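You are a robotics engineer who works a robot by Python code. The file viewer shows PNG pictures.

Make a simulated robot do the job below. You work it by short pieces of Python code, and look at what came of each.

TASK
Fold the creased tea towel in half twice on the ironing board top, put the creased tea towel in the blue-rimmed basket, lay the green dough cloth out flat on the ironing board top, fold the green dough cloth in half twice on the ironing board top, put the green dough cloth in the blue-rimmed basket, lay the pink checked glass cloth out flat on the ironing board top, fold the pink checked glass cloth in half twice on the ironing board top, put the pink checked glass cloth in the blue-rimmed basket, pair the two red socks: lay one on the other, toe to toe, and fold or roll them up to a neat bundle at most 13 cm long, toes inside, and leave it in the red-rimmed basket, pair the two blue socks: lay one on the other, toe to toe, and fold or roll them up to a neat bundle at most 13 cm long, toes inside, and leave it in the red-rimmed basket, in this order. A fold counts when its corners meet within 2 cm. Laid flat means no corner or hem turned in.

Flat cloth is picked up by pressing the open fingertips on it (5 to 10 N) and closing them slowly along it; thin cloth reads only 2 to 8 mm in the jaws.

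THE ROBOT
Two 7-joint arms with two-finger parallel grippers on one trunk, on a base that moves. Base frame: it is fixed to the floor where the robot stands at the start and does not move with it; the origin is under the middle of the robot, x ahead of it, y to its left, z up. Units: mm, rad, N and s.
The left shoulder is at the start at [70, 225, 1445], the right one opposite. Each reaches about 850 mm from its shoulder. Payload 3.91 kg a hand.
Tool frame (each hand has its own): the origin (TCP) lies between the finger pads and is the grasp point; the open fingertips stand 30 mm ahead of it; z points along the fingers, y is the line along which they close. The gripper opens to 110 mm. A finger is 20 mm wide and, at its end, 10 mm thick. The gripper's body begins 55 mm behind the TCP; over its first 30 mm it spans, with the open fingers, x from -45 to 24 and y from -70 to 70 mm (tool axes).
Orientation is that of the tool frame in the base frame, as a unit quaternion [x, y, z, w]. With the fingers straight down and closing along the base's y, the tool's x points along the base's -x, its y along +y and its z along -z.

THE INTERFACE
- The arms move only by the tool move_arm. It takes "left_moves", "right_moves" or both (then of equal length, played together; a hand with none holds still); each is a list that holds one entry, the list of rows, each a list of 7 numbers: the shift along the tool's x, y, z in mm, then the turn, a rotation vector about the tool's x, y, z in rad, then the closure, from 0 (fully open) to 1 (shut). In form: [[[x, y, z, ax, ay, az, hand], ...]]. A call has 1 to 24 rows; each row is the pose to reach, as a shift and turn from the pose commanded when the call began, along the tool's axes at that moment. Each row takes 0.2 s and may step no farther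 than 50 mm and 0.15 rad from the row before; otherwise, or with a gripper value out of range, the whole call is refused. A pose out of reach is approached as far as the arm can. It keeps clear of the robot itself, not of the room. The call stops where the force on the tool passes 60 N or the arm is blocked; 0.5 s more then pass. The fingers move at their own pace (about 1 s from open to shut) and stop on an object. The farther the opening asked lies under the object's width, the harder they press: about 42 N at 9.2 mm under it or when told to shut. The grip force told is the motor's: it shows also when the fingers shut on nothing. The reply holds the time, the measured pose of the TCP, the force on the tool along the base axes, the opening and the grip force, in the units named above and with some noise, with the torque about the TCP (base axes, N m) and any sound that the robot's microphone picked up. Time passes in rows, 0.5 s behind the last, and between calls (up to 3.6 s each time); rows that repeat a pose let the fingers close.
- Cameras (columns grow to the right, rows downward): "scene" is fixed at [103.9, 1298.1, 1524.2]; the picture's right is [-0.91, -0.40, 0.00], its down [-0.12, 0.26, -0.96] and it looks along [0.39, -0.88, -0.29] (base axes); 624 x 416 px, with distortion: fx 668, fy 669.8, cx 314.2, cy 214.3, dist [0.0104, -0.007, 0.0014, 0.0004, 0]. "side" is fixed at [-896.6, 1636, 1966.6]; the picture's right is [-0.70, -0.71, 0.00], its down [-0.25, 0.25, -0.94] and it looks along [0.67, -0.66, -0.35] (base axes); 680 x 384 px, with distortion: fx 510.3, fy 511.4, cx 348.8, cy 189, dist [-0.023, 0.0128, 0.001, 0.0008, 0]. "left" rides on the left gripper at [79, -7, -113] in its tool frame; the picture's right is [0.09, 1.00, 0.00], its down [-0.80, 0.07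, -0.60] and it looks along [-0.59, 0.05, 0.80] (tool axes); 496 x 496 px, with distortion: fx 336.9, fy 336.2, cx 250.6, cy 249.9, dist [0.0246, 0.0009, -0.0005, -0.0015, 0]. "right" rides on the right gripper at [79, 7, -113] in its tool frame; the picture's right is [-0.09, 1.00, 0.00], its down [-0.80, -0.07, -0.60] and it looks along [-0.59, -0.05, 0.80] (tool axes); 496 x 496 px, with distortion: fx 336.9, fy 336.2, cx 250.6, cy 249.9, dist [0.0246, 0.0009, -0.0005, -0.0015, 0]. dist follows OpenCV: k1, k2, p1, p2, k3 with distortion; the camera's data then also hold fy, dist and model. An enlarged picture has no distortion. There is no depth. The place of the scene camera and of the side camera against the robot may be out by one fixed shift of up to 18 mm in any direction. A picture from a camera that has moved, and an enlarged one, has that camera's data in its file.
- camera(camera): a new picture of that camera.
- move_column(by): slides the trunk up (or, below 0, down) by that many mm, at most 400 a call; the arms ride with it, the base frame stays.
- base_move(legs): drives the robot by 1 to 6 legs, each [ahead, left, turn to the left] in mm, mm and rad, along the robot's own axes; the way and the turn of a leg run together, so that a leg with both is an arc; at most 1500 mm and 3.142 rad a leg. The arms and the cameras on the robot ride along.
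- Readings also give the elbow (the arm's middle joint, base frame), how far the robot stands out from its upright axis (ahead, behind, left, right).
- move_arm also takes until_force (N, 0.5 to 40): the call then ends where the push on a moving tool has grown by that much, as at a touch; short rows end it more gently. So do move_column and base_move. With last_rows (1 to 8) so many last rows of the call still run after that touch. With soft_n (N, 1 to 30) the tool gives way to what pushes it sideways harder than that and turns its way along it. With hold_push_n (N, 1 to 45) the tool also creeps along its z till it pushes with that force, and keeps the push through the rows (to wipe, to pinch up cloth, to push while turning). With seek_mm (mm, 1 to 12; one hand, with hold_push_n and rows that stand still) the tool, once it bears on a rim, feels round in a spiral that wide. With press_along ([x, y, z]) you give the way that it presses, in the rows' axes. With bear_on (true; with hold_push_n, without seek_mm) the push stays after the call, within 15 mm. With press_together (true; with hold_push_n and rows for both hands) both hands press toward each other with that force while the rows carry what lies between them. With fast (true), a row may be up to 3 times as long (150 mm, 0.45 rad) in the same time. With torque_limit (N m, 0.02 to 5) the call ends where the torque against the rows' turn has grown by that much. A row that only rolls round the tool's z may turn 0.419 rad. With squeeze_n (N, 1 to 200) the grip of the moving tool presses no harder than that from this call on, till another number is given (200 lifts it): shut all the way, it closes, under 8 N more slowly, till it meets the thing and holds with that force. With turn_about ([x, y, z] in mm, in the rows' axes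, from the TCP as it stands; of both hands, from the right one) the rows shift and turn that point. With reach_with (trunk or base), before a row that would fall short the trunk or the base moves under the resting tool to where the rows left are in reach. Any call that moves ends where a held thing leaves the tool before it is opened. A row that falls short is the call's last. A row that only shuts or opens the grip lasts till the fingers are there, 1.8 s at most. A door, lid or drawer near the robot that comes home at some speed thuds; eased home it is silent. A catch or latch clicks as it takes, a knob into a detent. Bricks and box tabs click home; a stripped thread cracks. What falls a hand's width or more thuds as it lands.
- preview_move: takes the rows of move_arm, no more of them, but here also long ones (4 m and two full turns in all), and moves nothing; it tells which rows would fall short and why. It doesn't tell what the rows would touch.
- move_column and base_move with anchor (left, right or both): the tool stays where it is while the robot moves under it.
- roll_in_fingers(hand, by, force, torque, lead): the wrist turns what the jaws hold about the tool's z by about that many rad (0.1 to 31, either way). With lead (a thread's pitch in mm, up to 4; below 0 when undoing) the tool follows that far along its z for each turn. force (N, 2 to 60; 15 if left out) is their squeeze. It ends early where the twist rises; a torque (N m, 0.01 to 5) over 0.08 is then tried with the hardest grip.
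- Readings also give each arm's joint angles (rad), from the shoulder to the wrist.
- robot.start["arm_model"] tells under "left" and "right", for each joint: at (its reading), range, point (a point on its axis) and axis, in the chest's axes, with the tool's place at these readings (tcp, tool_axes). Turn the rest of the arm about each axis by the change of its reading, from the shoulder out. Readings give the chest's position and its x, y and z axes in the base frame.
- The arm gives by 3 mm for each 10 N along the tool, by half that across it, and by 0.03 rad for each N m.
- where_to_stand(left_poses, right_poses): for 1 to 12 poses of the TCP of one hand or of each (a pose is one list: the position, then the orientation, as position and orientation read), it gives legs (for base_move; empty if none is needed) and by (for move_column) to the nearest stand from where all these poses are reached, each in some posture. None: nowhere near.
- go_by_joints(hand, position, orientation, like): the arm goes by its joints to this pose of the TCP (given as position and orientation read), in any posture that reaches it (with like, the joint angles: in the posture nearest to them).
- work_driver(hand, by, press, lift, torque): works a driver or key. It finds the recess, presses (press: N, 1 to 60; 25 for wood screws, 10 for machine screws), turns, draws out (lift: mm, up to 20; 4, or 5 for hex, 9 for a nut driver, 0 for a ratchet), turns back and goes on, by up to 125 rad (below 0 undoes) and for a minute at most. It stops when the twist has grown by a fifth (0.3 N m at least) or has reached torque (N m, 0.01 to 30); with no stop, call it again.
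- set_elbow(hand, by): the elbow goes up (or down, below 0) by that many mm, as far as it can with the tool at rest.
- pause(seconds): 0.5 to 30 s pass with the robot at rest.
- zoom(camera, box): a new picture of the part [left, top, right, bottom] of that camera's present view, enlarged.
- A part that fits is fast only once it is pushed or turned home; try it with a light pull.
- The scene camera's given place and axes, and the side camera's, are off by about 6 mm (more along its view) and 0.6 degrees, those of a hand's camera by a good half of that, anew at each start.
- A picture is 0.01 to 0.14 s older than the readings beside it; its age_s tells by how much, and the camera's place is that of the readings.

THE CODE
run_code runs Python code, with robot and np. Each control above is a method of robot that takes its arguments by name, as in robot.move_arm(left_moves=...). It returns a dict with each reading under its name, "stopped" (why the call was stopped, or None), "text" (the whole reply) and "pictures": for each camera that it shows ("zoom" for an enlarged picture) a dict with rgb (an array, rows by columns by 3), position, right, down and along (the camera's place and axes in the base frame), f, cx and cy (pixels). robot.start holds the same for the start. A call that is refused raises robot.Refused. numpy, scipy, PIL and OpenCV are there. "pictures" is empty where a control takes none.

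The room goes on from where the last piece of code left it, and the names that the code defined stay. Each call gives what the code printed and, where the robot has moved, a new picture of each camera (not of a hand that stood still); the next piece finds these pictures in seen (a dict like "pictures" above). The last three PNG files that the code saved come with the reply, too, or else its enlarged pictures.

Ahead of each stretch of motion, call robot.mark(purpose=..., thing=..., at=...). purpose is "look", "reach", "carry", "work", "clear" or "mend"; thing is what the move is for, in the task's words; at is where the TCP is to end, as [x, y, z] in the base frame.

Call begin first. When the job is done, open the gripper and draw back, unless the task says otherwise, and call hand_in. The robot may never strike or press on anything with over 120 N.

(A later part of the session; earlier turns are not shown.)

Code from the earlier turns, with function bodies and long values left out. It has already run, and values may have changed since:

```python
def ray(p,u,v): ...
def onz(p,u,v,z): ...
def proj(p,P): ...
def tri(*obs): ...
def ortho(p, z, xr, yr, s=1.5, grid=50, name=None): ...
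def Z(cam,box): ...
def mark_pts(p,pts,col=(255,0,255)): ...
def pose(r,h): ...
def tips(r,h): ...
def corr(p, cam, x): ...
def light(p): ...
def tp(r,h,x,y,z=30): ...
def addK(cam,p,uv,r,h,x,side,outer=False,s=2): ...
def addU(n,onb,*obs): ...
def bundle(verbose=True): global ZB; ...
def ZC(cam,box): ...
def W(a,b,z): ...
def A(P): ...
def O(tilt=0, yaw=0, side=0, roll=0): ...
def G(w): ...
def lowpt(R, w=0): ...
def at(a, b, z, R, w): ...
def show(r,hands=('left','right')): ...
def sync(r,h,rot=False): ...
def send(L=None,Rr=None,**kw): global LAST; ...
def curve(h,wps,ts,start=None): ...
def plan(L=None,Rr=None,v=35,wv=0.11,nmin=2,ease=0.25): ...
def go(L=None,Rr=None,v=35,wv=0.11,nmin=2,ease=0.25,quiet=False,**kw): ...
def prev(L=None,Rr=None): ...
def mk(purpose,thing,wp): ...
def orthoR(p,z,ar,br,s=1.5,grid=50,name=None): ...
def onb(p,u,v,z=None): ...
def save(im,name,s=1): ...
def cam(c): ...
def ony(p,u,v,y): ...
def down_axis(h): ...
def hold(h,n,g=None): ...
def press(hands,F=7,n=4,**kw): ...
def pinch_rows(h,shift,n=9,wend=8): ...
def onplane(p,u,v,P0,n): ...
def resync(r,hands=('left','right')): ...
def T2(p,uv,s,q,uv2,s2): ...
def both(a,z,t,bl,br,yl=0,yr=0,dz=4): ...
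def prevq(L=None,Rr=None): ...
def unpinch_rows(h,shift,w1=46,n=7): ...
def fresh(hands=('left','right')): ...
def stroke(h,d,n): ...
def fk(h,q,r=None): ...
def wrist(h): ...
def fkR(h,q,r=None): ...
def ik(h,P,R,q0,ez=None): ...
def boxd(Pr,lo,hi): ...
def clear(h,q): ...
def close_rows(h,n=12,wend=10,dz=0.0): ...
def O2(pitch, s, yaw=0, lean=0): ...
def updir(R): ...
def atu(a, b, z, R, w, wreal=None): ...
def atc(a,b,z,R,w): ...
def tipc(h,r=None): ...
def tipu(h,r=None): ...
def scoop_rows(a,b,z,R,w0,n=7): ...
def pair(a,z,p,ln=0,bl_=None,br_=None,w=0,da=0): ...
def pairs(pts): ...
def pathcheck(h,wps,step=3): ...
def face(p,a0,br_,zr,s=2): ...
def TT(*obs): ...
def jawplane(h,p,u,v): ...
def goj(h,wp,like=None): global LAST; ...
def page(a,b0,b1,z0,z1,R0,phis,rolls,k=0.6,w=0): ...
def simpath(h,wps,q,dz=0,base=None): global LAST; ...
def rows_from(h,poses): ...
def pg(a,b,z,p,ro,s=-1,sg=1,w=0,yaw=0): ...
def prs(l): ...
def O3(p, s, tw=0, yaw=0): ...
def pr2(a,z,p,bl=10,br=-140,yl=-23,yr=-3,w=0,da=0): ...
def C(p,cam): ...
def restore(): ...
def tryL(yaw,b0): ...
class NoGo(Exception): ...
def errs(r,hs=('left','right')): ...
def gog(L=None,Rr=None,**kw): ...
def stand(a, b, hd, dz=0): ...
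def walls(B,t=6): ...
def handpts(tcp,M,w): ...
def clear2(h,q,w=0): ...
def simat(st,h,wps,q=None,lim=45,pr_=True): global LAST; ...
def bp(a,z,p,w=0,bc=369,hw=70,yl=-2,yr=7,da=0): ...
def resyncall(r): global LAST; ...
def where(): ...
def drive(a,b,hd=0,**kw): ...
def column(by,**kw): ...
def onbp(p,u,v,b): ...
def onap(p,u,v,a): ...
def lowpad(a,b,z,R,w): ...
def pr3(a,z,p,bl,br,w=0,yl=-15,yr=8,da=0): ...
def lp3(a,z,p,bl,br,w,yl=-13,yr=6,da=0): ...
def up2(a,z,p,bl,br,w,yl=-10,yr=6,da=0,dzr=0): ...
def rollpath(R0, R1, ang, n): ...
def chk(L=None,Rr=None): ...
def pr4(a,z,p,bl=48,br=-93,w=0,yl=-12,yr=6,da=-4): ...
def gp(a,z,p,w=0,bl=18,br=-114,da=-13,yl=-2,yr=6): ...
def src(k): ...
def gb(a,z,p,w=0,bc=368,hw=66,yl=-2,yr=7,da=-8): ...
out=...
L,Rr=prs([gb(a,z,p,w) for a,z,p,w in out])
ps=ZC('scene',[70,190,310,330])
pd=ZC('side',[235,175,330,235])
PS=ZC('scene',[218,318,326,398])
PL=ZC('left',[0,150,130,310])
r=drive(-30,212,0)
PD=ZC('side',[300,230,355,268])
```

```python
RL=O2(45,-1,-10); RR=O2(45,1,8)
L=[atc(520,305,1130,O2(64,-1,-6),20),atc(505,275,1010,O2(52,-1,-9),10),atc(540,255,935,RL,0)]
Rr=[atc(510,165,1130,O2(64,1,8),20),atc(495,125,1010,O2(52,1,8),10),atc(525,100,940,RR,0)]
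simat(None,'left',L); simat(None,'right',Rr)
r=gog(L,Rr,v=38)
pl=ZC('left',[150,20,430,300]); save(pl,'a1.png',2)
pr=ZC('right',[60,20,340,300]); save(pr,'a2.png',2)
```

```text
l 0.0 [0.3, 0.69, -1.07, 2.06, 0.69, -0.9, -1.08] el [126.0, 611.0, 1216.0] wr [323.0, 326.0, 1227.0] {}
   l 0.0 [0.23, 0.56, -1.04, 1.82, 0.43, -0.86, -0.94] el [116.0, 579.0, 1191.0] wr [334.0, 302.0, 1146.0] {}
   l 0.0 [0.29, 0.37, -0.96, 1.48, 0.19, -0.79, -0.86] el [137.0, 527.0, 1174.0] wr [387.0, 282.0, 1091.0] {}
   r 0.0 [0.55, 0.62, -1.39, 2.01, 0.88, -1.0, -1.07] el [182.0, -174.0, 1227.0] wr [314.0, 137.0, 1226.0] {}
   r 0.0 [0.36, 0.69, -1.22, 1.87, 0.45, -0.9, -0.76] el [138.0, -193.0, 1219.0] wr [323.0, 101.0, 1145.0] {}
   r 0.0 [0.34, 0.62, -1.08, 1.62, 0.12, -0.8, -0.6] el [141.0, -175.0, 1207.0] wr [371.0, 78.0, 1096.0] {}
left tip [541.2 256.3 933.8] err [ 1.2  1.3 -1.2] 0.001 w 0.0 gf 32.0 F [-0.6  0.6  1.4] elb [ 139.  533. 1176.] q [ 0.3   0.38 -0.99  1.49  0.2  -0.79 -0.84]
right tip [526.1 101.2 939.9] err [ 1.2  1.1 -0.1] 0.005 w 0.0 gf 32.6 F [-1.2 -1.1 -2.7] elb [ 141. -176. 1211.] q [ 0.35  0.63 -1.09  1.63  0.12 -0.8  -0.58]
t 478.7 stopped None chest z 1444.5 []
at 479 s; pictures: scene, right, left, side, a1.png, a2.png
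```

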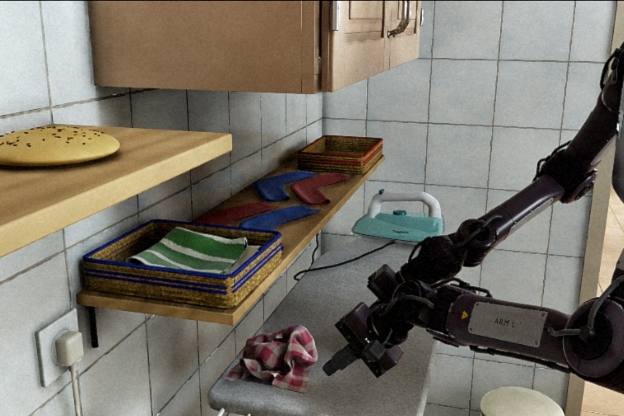

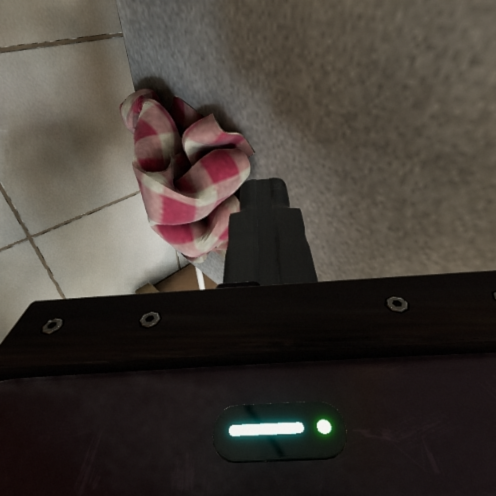

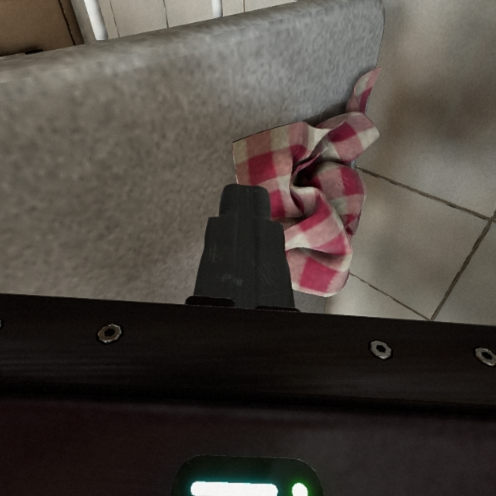

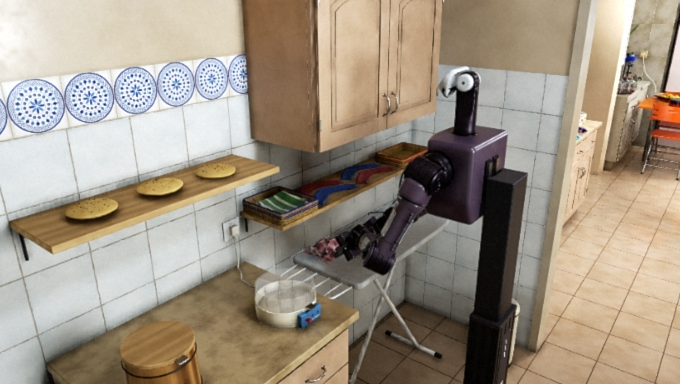

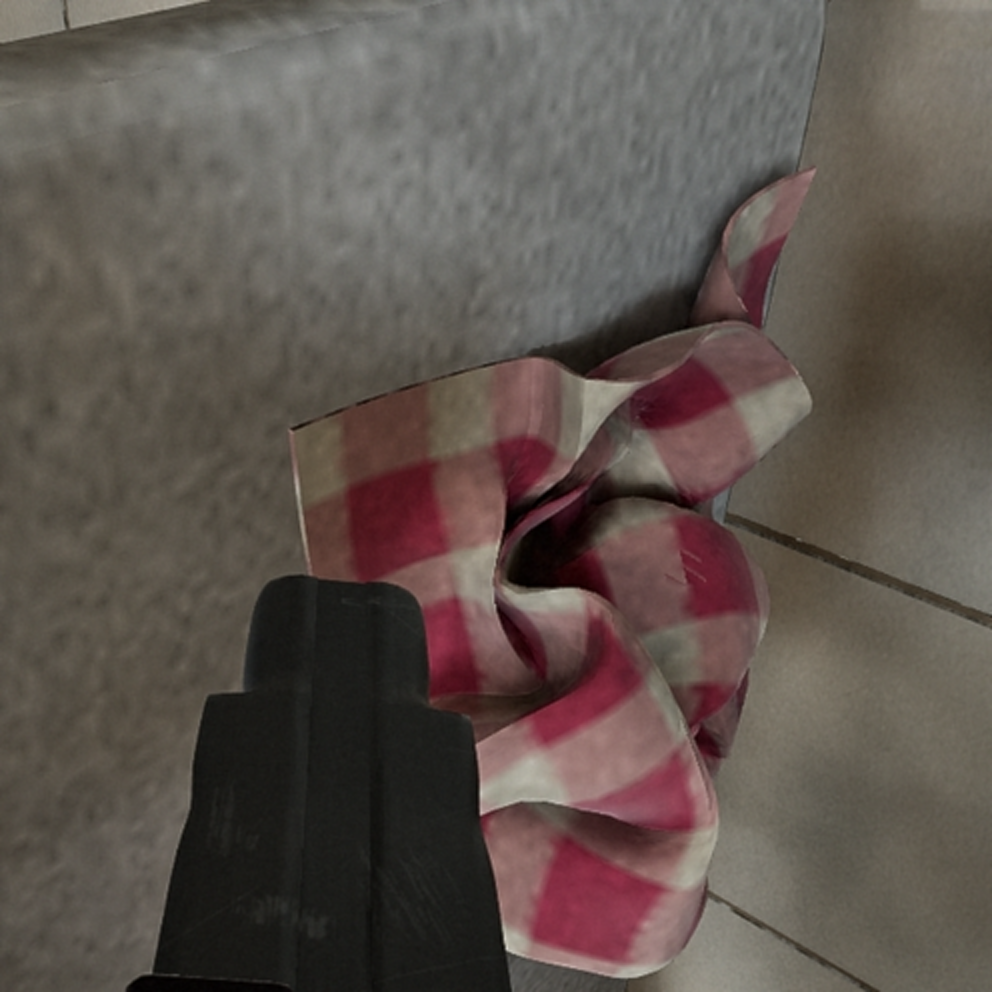

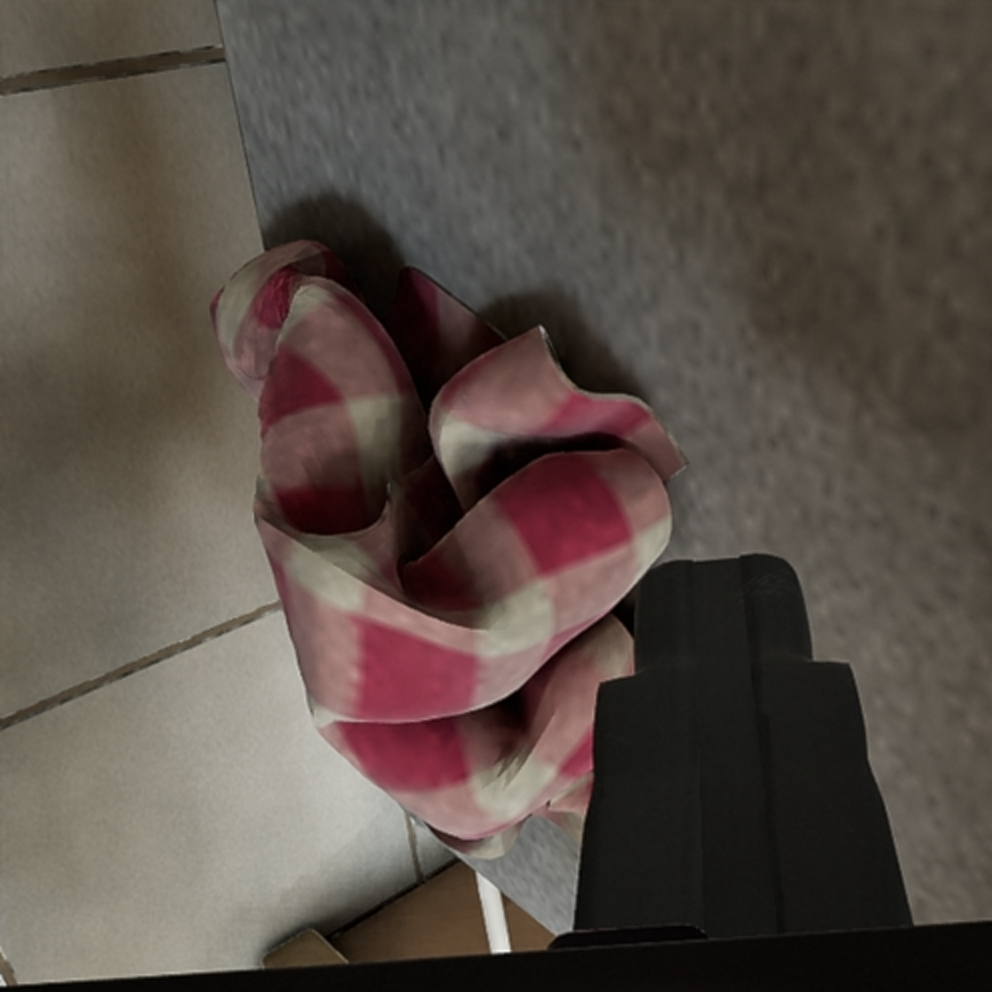

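```python
pr2=ZC('right',[170,95,275,200]); save(pr2,'a1.png',2)
ps=ZC('scene',[285,320,330,375]); save(ps,'a2.png',1.6)
print('tip',onb(pr,687/2,465/2,881),TT((pr,687/2,465/2),(PS,952/1.7,348/1.7)))
print([onb(pr,u/2,v/2,881) for u,v in((667,480),(645,402),(620,395),(575,388),(542,327),(410,268))])
print('L corner',onb(pl,290/2,430/2,881),onb(pl,310/2,572/2,881),onb(pl,495/2,362/2,881),onb(pl,465/2,550/2,881))
```

```text
tip [589.8 119.6 881. ] (array([591.1, 120.7, 879.2]), [0.2, 0.2])
[array([595.3, 124.8, 881. ]), array([601.6, 110.4, 881. ]), array([608.8, 111.2, 881. ]), array([622.6, 114. , 881. ]), array([632.2, 104. , 881. ]), array([677.9, 103. , 881. ])]
L corner [582.9 254.5 881. ] [585.3 225.3 881. ] [636.9 249.  881. ] [630.  209.9 881. ]
at 479 s; pictures: a1.png, a2.png
```

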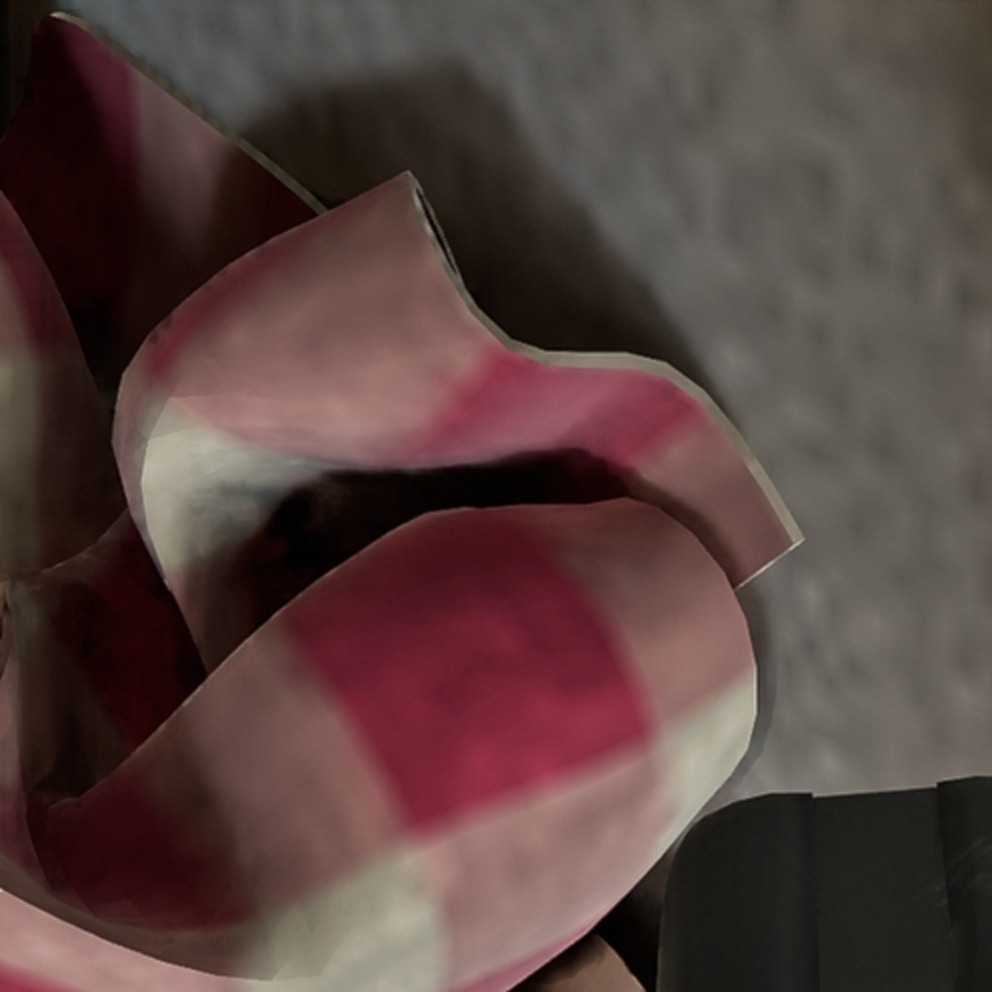

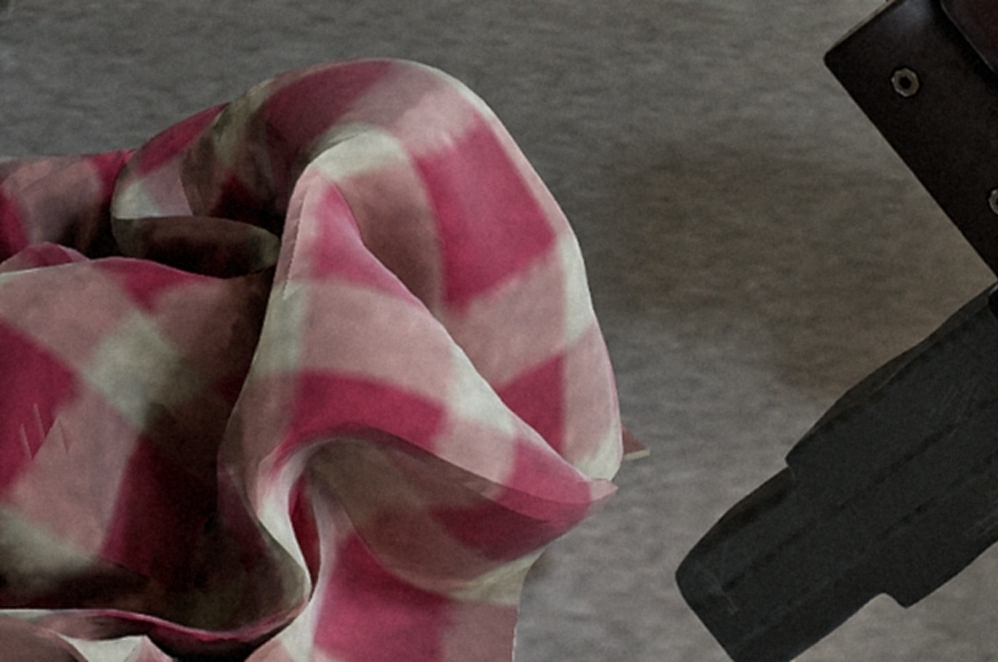

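```python
def atl(a,b,z,R,w=0):
    # waypoint with the lower finger's outer tip edge at the room point
    return (W(a,b,z)-R.apply([0,0,30])+updir(R)*(w/2+10),R,G(w))
fresh()
L=[atl(585,243,900,RL),atl(605,238,886,RL),atl(606,238,879.3,RL)]
Rr=[atl(580,108,900,RR),atl(601,117,886,RR),atl(602,119,878.7,RR)]
mk('reach','pink checked glass cloth',L[-1])
r=gog(L,Rr,v=13)
pl=ZC('left',[170,90,370,290]); save(pl,'a1.png',1.5)
pr=ZC('right',[130,90,330,290]); save(pr,'a2.png',1.5)
```

```text
left tip [612.9 236.8 887.6] err [-0.1  0.   1.1] 0.005 w 0.0 gf 31.6 F [-0.5  1.   4.7] elb [ 191.  464. 1183.] q [ 0.47  0.15 -0.96  1.    0.12 -0.59 -0.82]
right tip [609.4 120.7 887.9] err [0.4 0.7 2.1] 0.004 w 0.0 gf 32.6 F [-3.1 -1.7  2.8] elb [ 194. -101. 1198.] q [ 0.51  0.35 -1.08  1.12  0.05 -0.59 -0.59]
t 481.2 stopped None chest z 1444.6 []
at 481 s; pictures: scene, right, left, side, a1.png, a2.png
```

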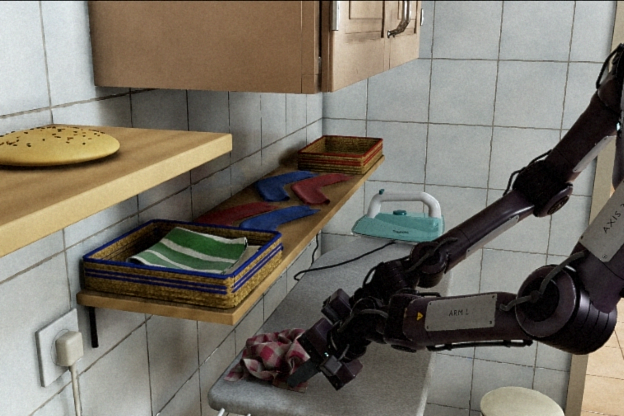

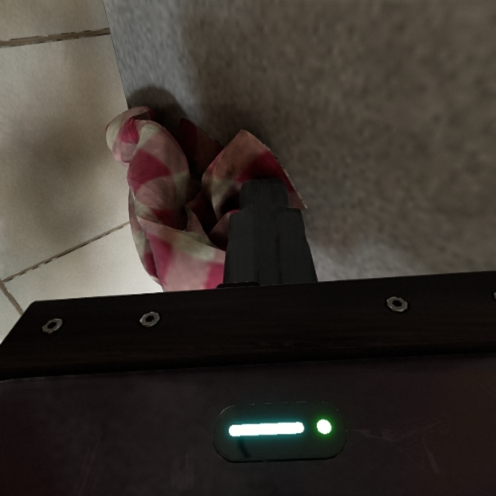

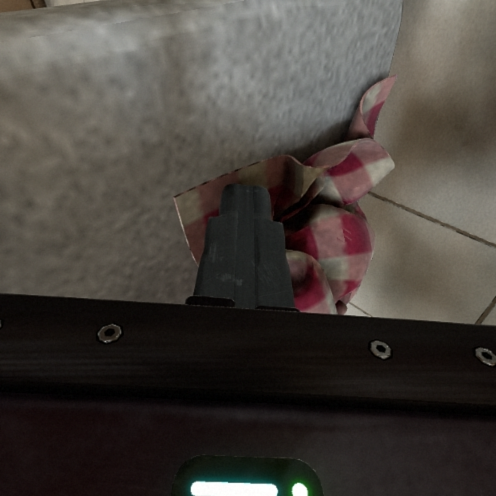

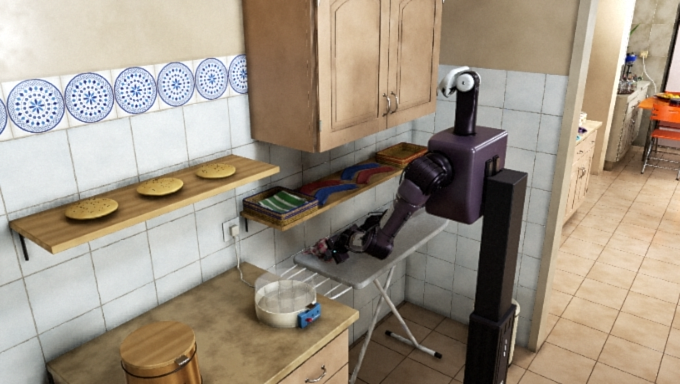

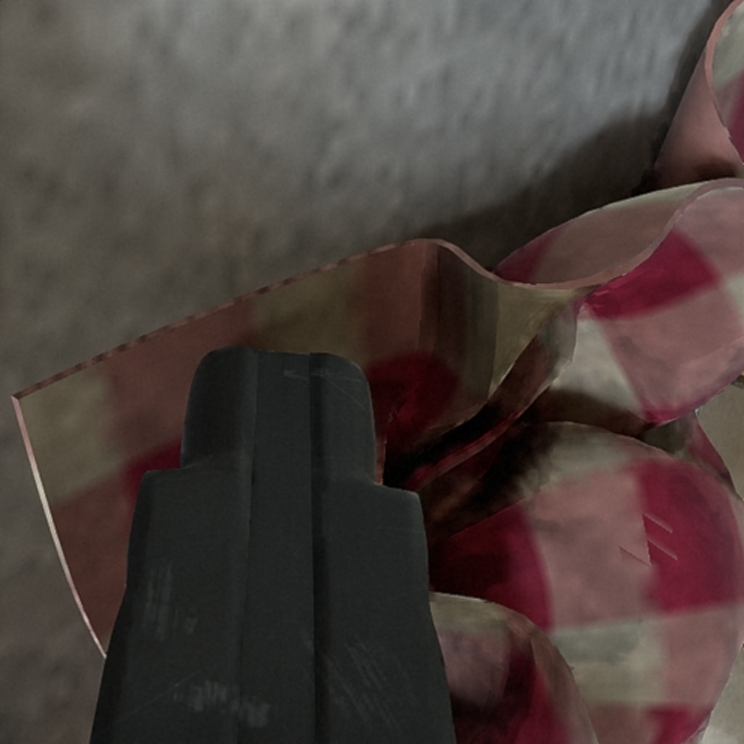

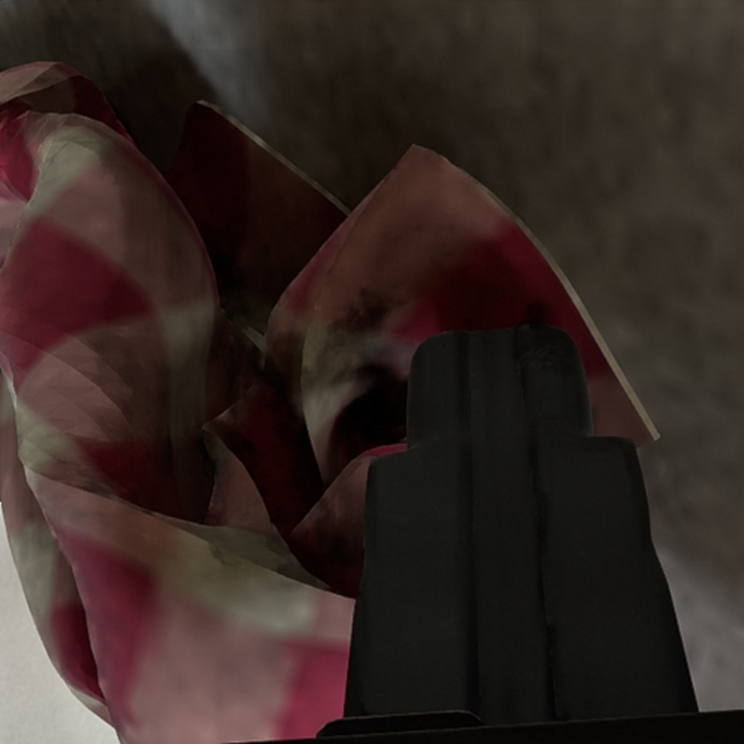

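```python
L=[atl(570,244,878.8,RL),atl(500,254,878.8,RL)]
Rr=[atl(570,92,878.7,RR),atl(500,45,878.7,RR)]
mk('work','pink checked glass cloth',atl(395,262,879,RL))
chk(L,Rr); r=go(L,Rr,v=14)
pl=ZC('left',[130,40,430,340]); save(pl,'a1.png',1.5)
pr=ZC('right',[60,40,360,340]); save(pr,'a2.png',1.5)
ps=ZC('scene',[225,300,405,410]); save(ps,'a3.png',1.5)
```

```text
left tip [508.1 252.3 887.5] err [ 1.  -0.4  1.5] 0.008 w 0.0 gf 31.4 F [ 2.4 -0.9  6.8] elb [ 124.  527. 1169.] q [ 0.25  0.36 -1.07  1.4   0.32 -0.69 -0.86]
right tip [506.4  46.8 887. ] err [-0.6  0.7  1.2] 0.004 w 0.0 gf 32.9 F [-0.6 -1.6 -1.9] elb [ 120. -192. 1215.] q [ 0.27  0.7  -1.09  1.53  0.17 -0.61 -0.58]
t 484.5 stopped None chest z 1444.6 []
at 484 s; pictures: scene, right, left, side, a1.png, a2.png, a3.png
```

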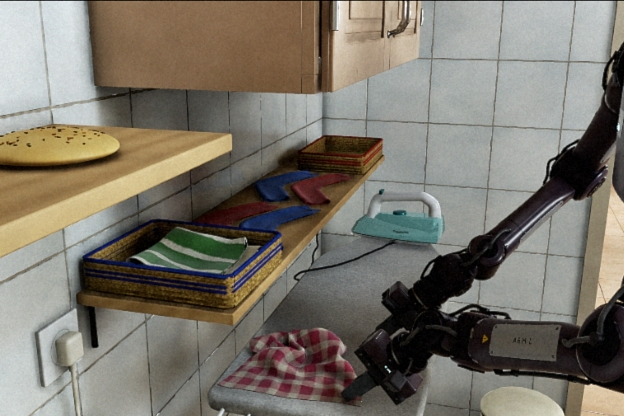

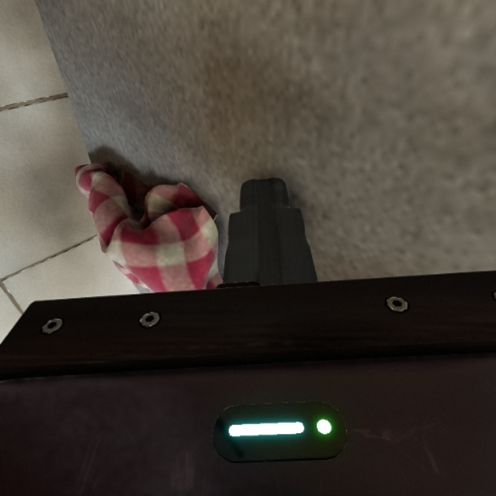

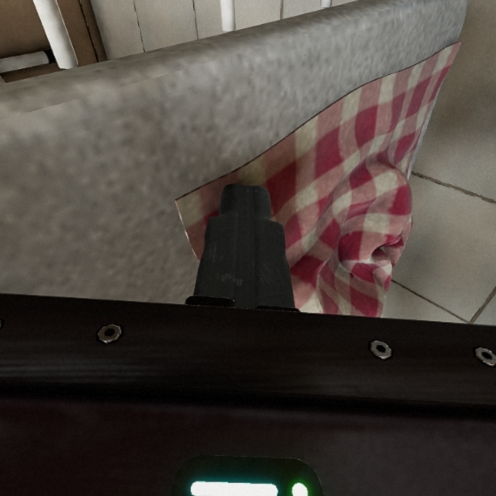

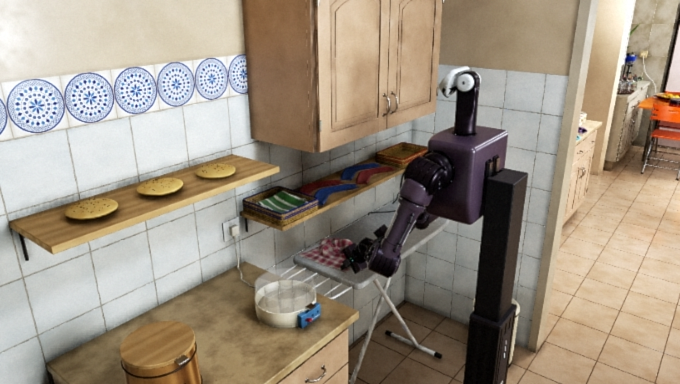

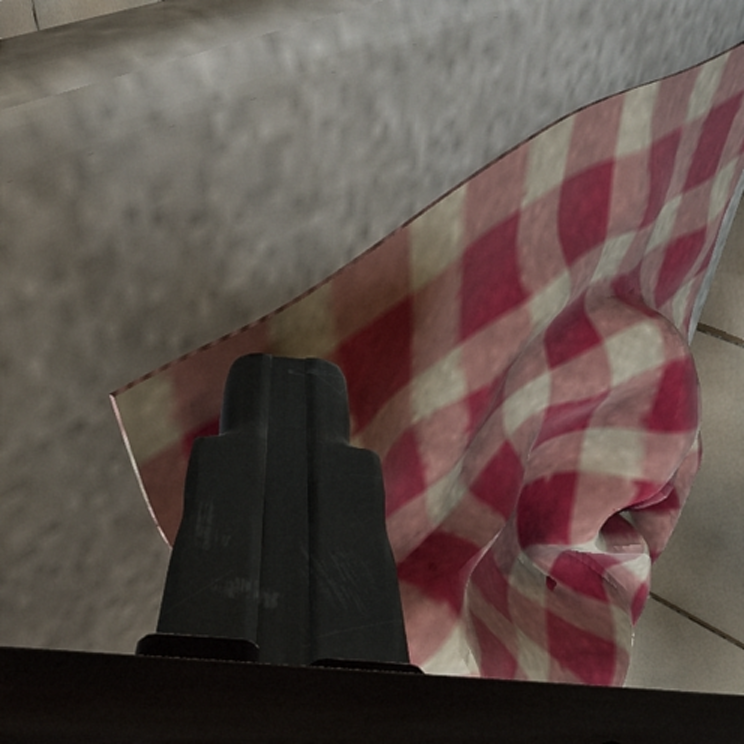

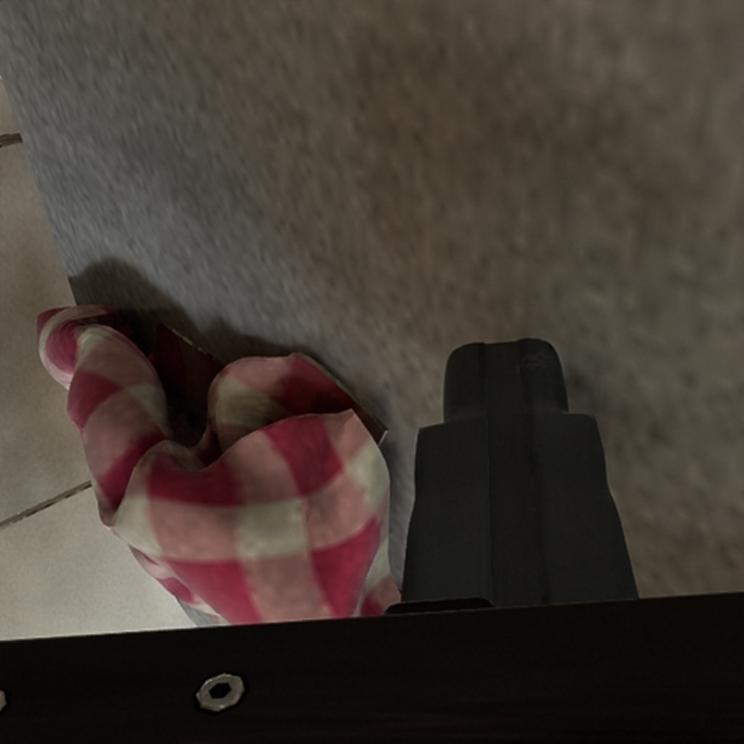

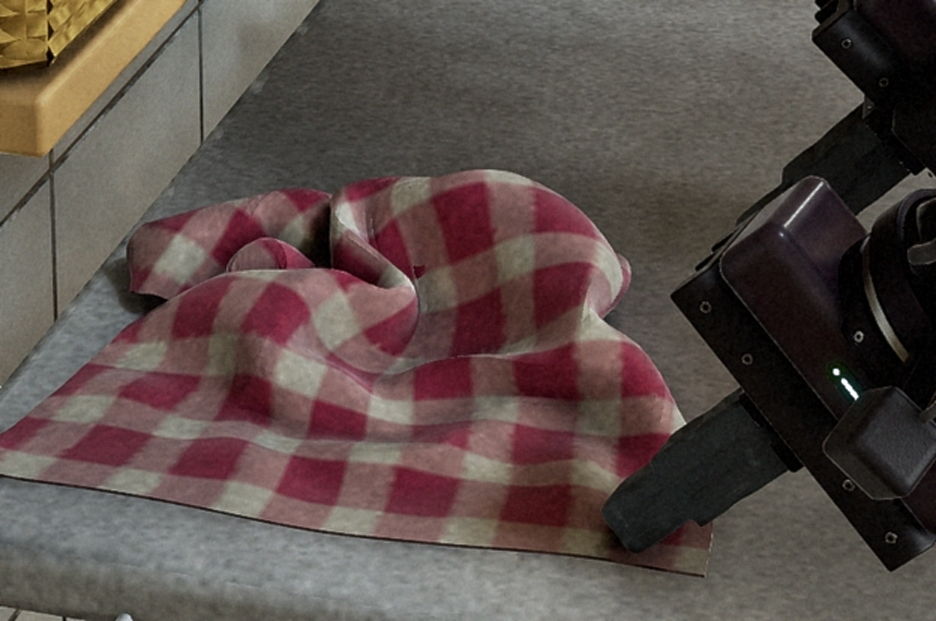

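```python
pr2=ZC('right',[140,160,240,260]); save(pr2,'a1.png',2)
print('corner',onb(pr,386/1.5,432/1.5,881),'hem',onb(pr,350/1.5,398/1.5,881),onb(pr,300/1.5,353/1.5,881))
print('hump tip',TT((pr,352/1.5,410/1.5),(ps,628/1.5,262/1.5)))
print('L corner',onb(pl,111/1.5,396/1.5,881),onb(ps,706/1.5,576/1.5,881))
pd=ZC('side',[295,228,365,275]); save(pd,'a2.png',1.5)
```

```text
corner [551.3  82.5 881. ] hem [565.1  79.  881. ] [585.5  74.5 881. ]
hump tip (array([550.9,  72.4, 888.6]), [2.0, 2.0])
L corner [478.4 267.5 881. ] [477.  269.7 881. ]
at 484 s; pictures: a1.png, a2.png
```

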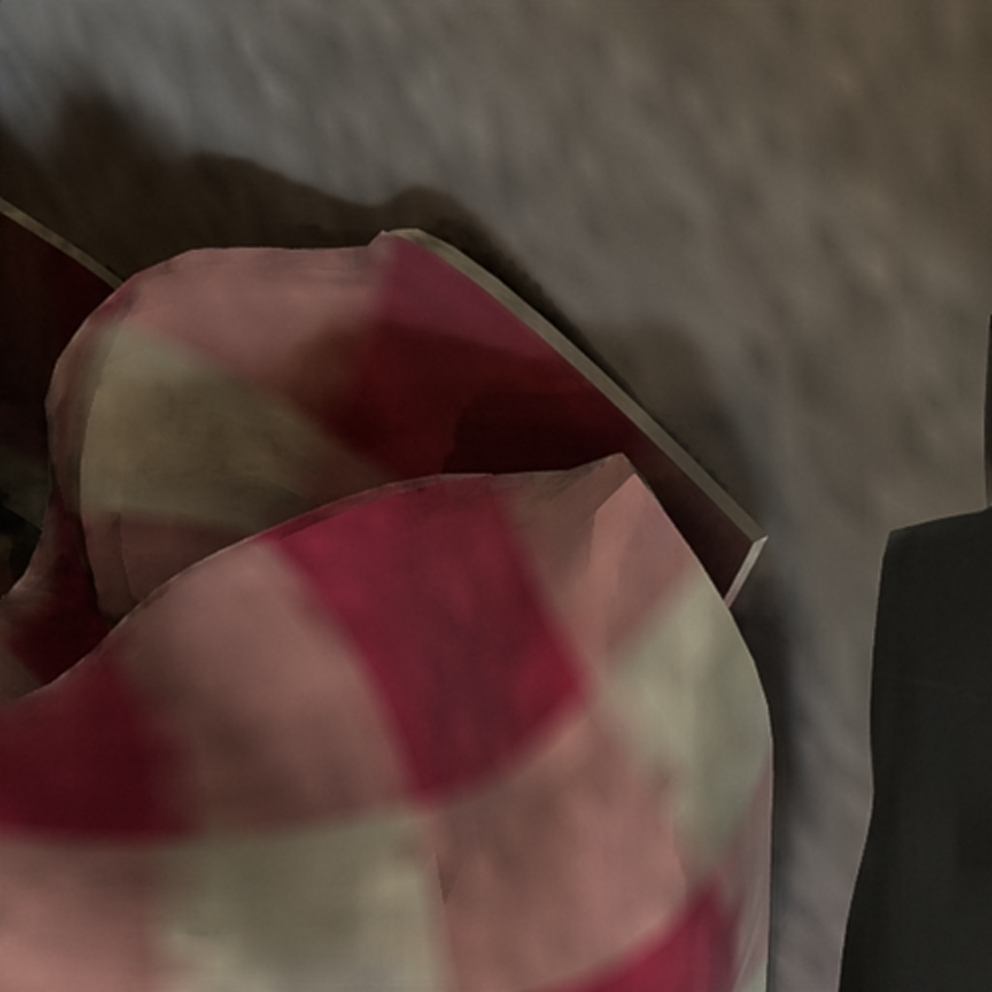

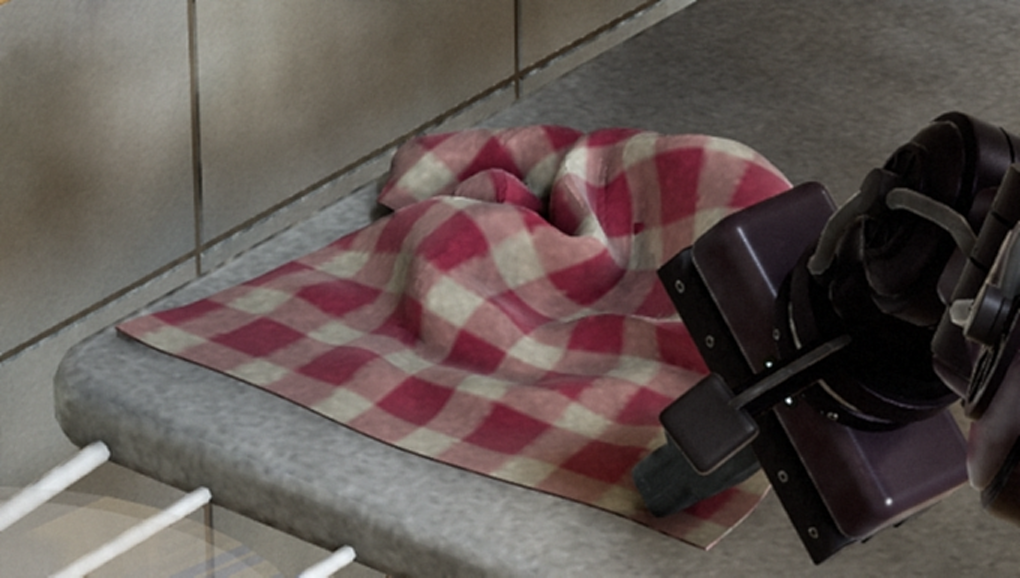

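```python
RRy=O2(48,1,35)
L=[atl(450,260,879.0,RL),atl(388,264,879.0,RL)]
Rr=[atl(505,40,893,O2(46,1,18)),atl(528,42,896,RRy)]
simat(None,'right',Rr)
chk(L,Rr); r=go(L,Rr,v=14)
pr=ZC('right',[60,40,360,340]); save(pr,'a2.png',1.5)
ps=ZC('scene',[240,300,420,410]); save(ps,'a3.png',1.5)
```

```text
r 0.0 [0.32, 0.77, -1.09, 1.54, 0.03, -0.46, -0.59] el [125.0, -212.0, 1232.0] wr [361.0, -7.0, 1053.0] {'board': 13}
   r 0.0 [0.44, 0.79, -1.12, 1.4, -0.17, -0.14, -0.68] el [149.0, -216.0, 1246.0] wr [400.0, -48.0, 1051.0] {'board': 16}
left tip [395.8 262.7 887.5] err [0.8 0.  1.3] 0.006 w 0.0 gf 31.6 F [1.5 1.  5.3] elb [  70.  566. 1175.] q [ 0.07  0.51 -1.23  1.66  0.63 -0.7  -0.98]
right tip [532.7  45.6 904.3] err [-0.7 -0.2  0.9] 0.003 w 0.0 gf 32.6 F [-2.  -2.2 -1.7] elb [ 145. -217. 1247.] q [ 0.43  0.8  -1.1   1.42 -0.17 -0.15 -0.69]
t 486.9 stopped None chest z 1444.5 []
at 487 s; pictures: scene, right, left, side, a2.png, a3.png
```

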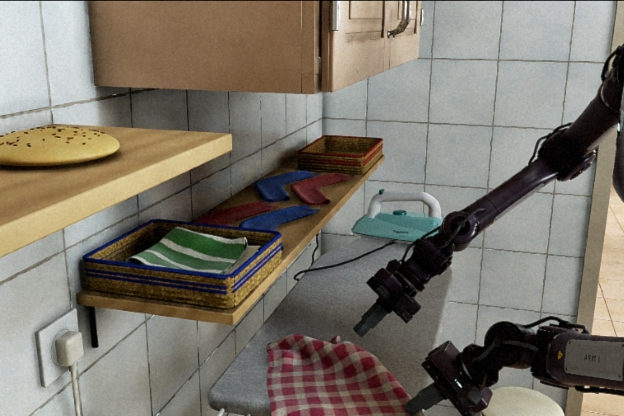

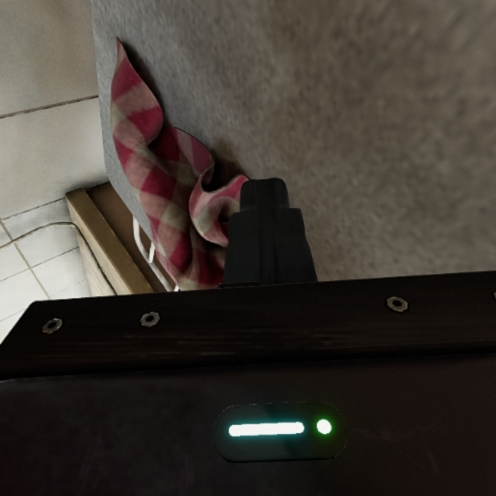

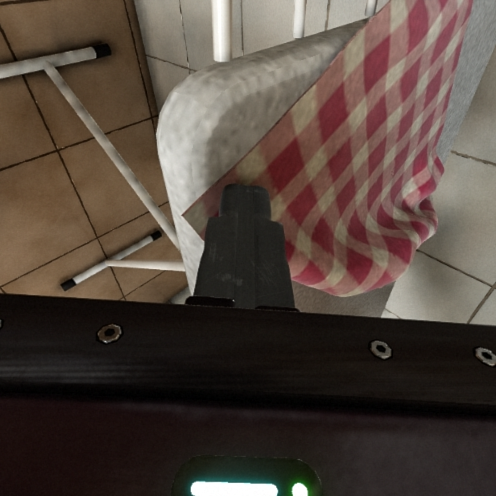

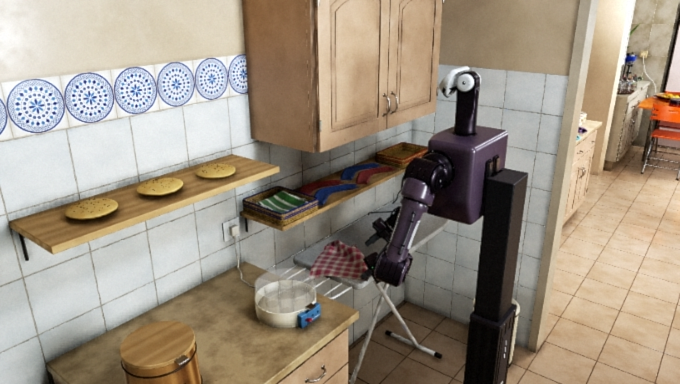

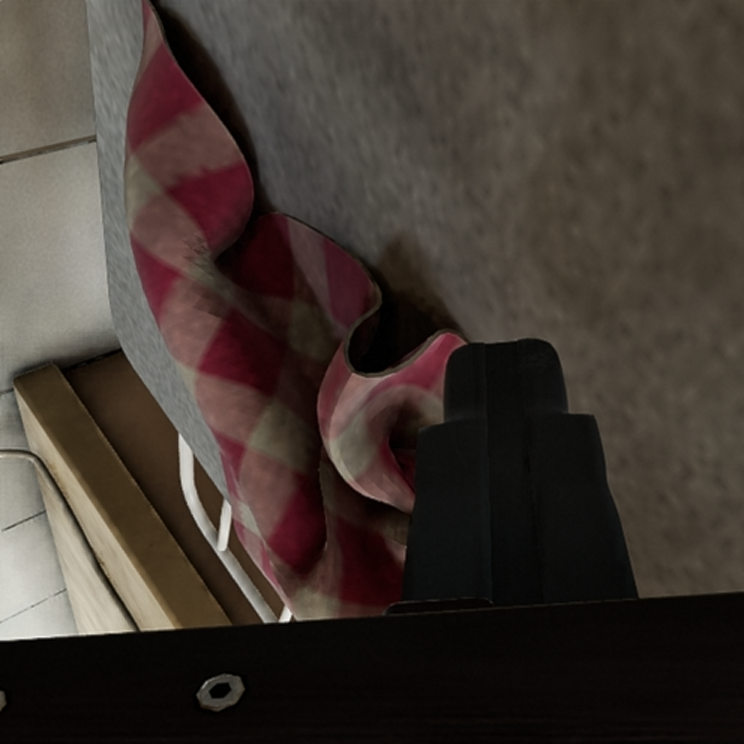

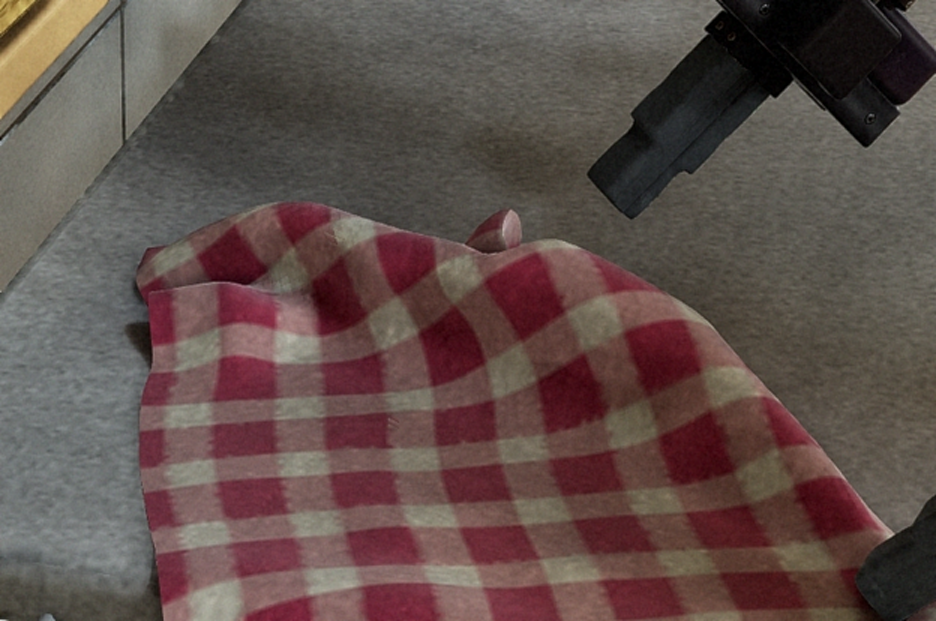

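```python
pd=ZC('side',[300,228,385,290]); save(pd,'a1.png',1.5)
pr2=ZC('right',[170,140,290,290]); save(pr2,'a2.png',1.6)
pl=ZC('left',[260,150,460,320]); save(pl,'a3.png',1.6)
print('wave',TT((ps,515/1.5,212/1.5),(pr,447/1.5,332/1.5)),TT((ps,500/1.5,215/1.5),(pr,340/1.5,350/1.5)))
print([onb(pr,u/1.5,v/1.5,881) for u,v in((447,332),(372,283),(283,212),(150,0))])
```

```text
wave (array([561.6,  60.7, 897.3]), [5.9, 5.9]) (array([570. ,  77.6, 908. ]), [1.7, 1.7])
[array([565. ,  78.6, 881. ]), array([592.5,  90.7, 881. ]), array([631.8, 103.5, 881. ]), array([703. ,  90.2, 881. ])]
at 487 s; pictures: a1.png, a2.png, a3.png
```

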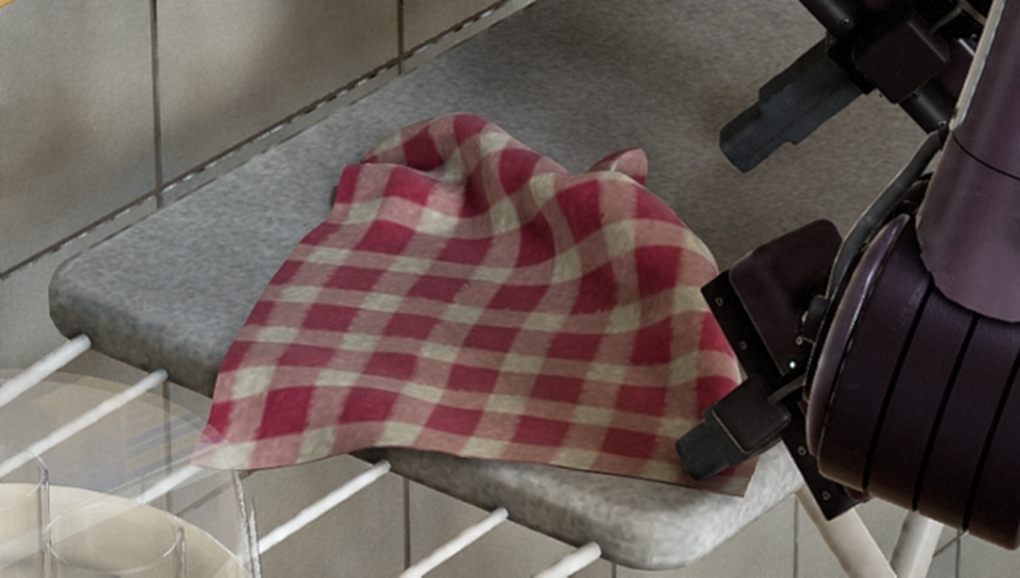

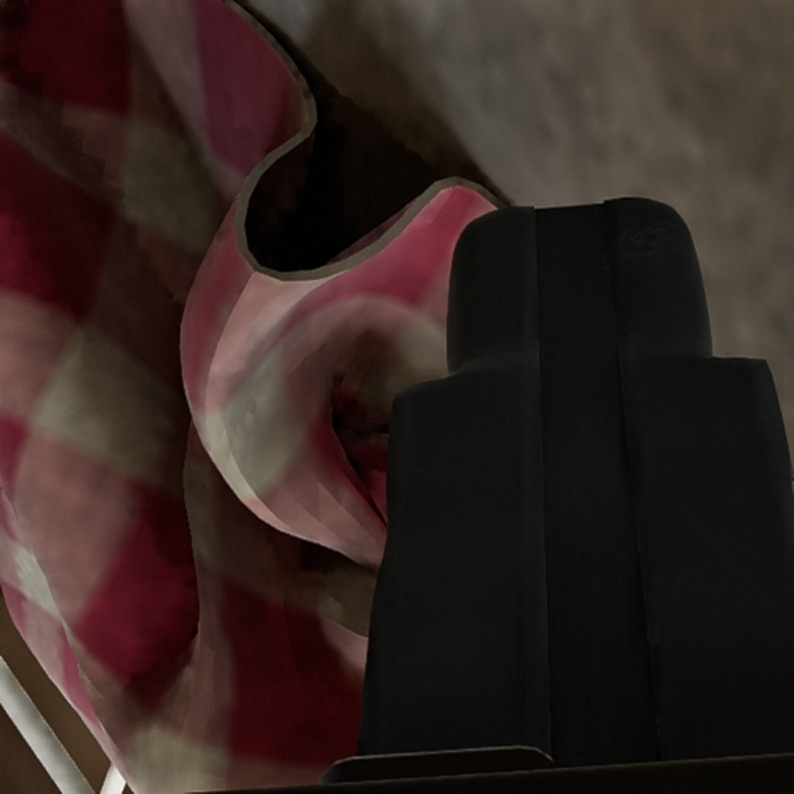

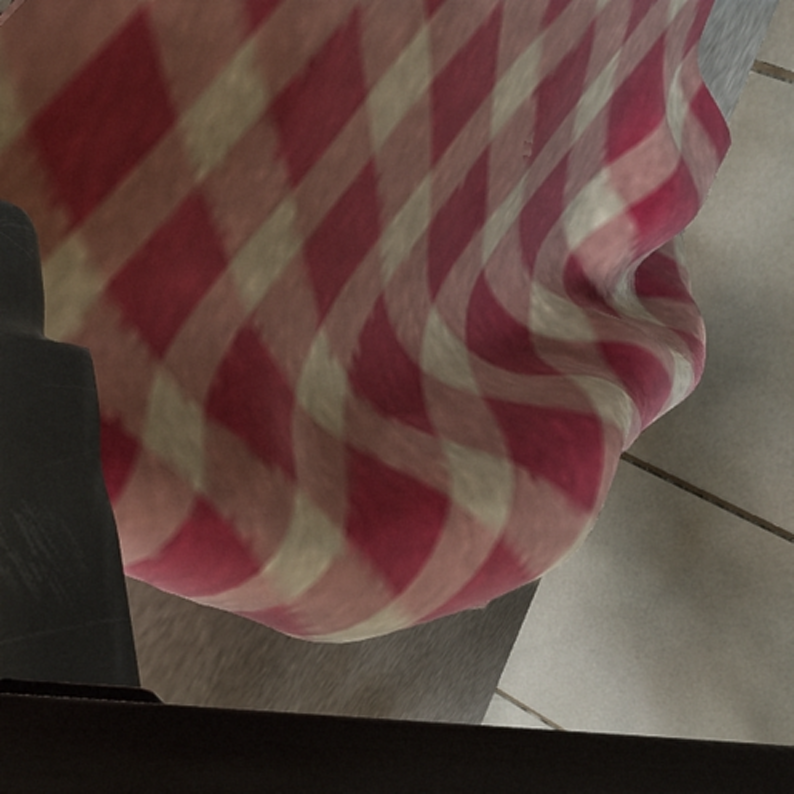

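```python
Rr=[atl(548,76,888,RRy),atl(566,94,885,RRy),atl(568,96,877.9,RRy)]
mk('mend','pink checked glass cloth',Rr[-1])
chk(None,Rr); r=go(None,Rr,v=11)
pr=ZC('right',[160,90,360,290]); save(pr,'a2.png',1.5)
ps=ZC('scene',[300,310,380,370]); save(ps,'a3.png',1.5)
```

```text
right tip [572.3 100.2 887.7] err [-1.2  0.4  2.4] 0.001 w 0.0 gf 32.7 F [-2.8 -2.5  1.5] elb [ 181. -165. 1223.] q [ 0.52  0.59 -1.12  1.21 -0.19 -0.17 -0.73]
t 488.8 stopped None chest z 1444.6 []
at 489 s; pictures: scene, right, side, a2.png, a3.png
```

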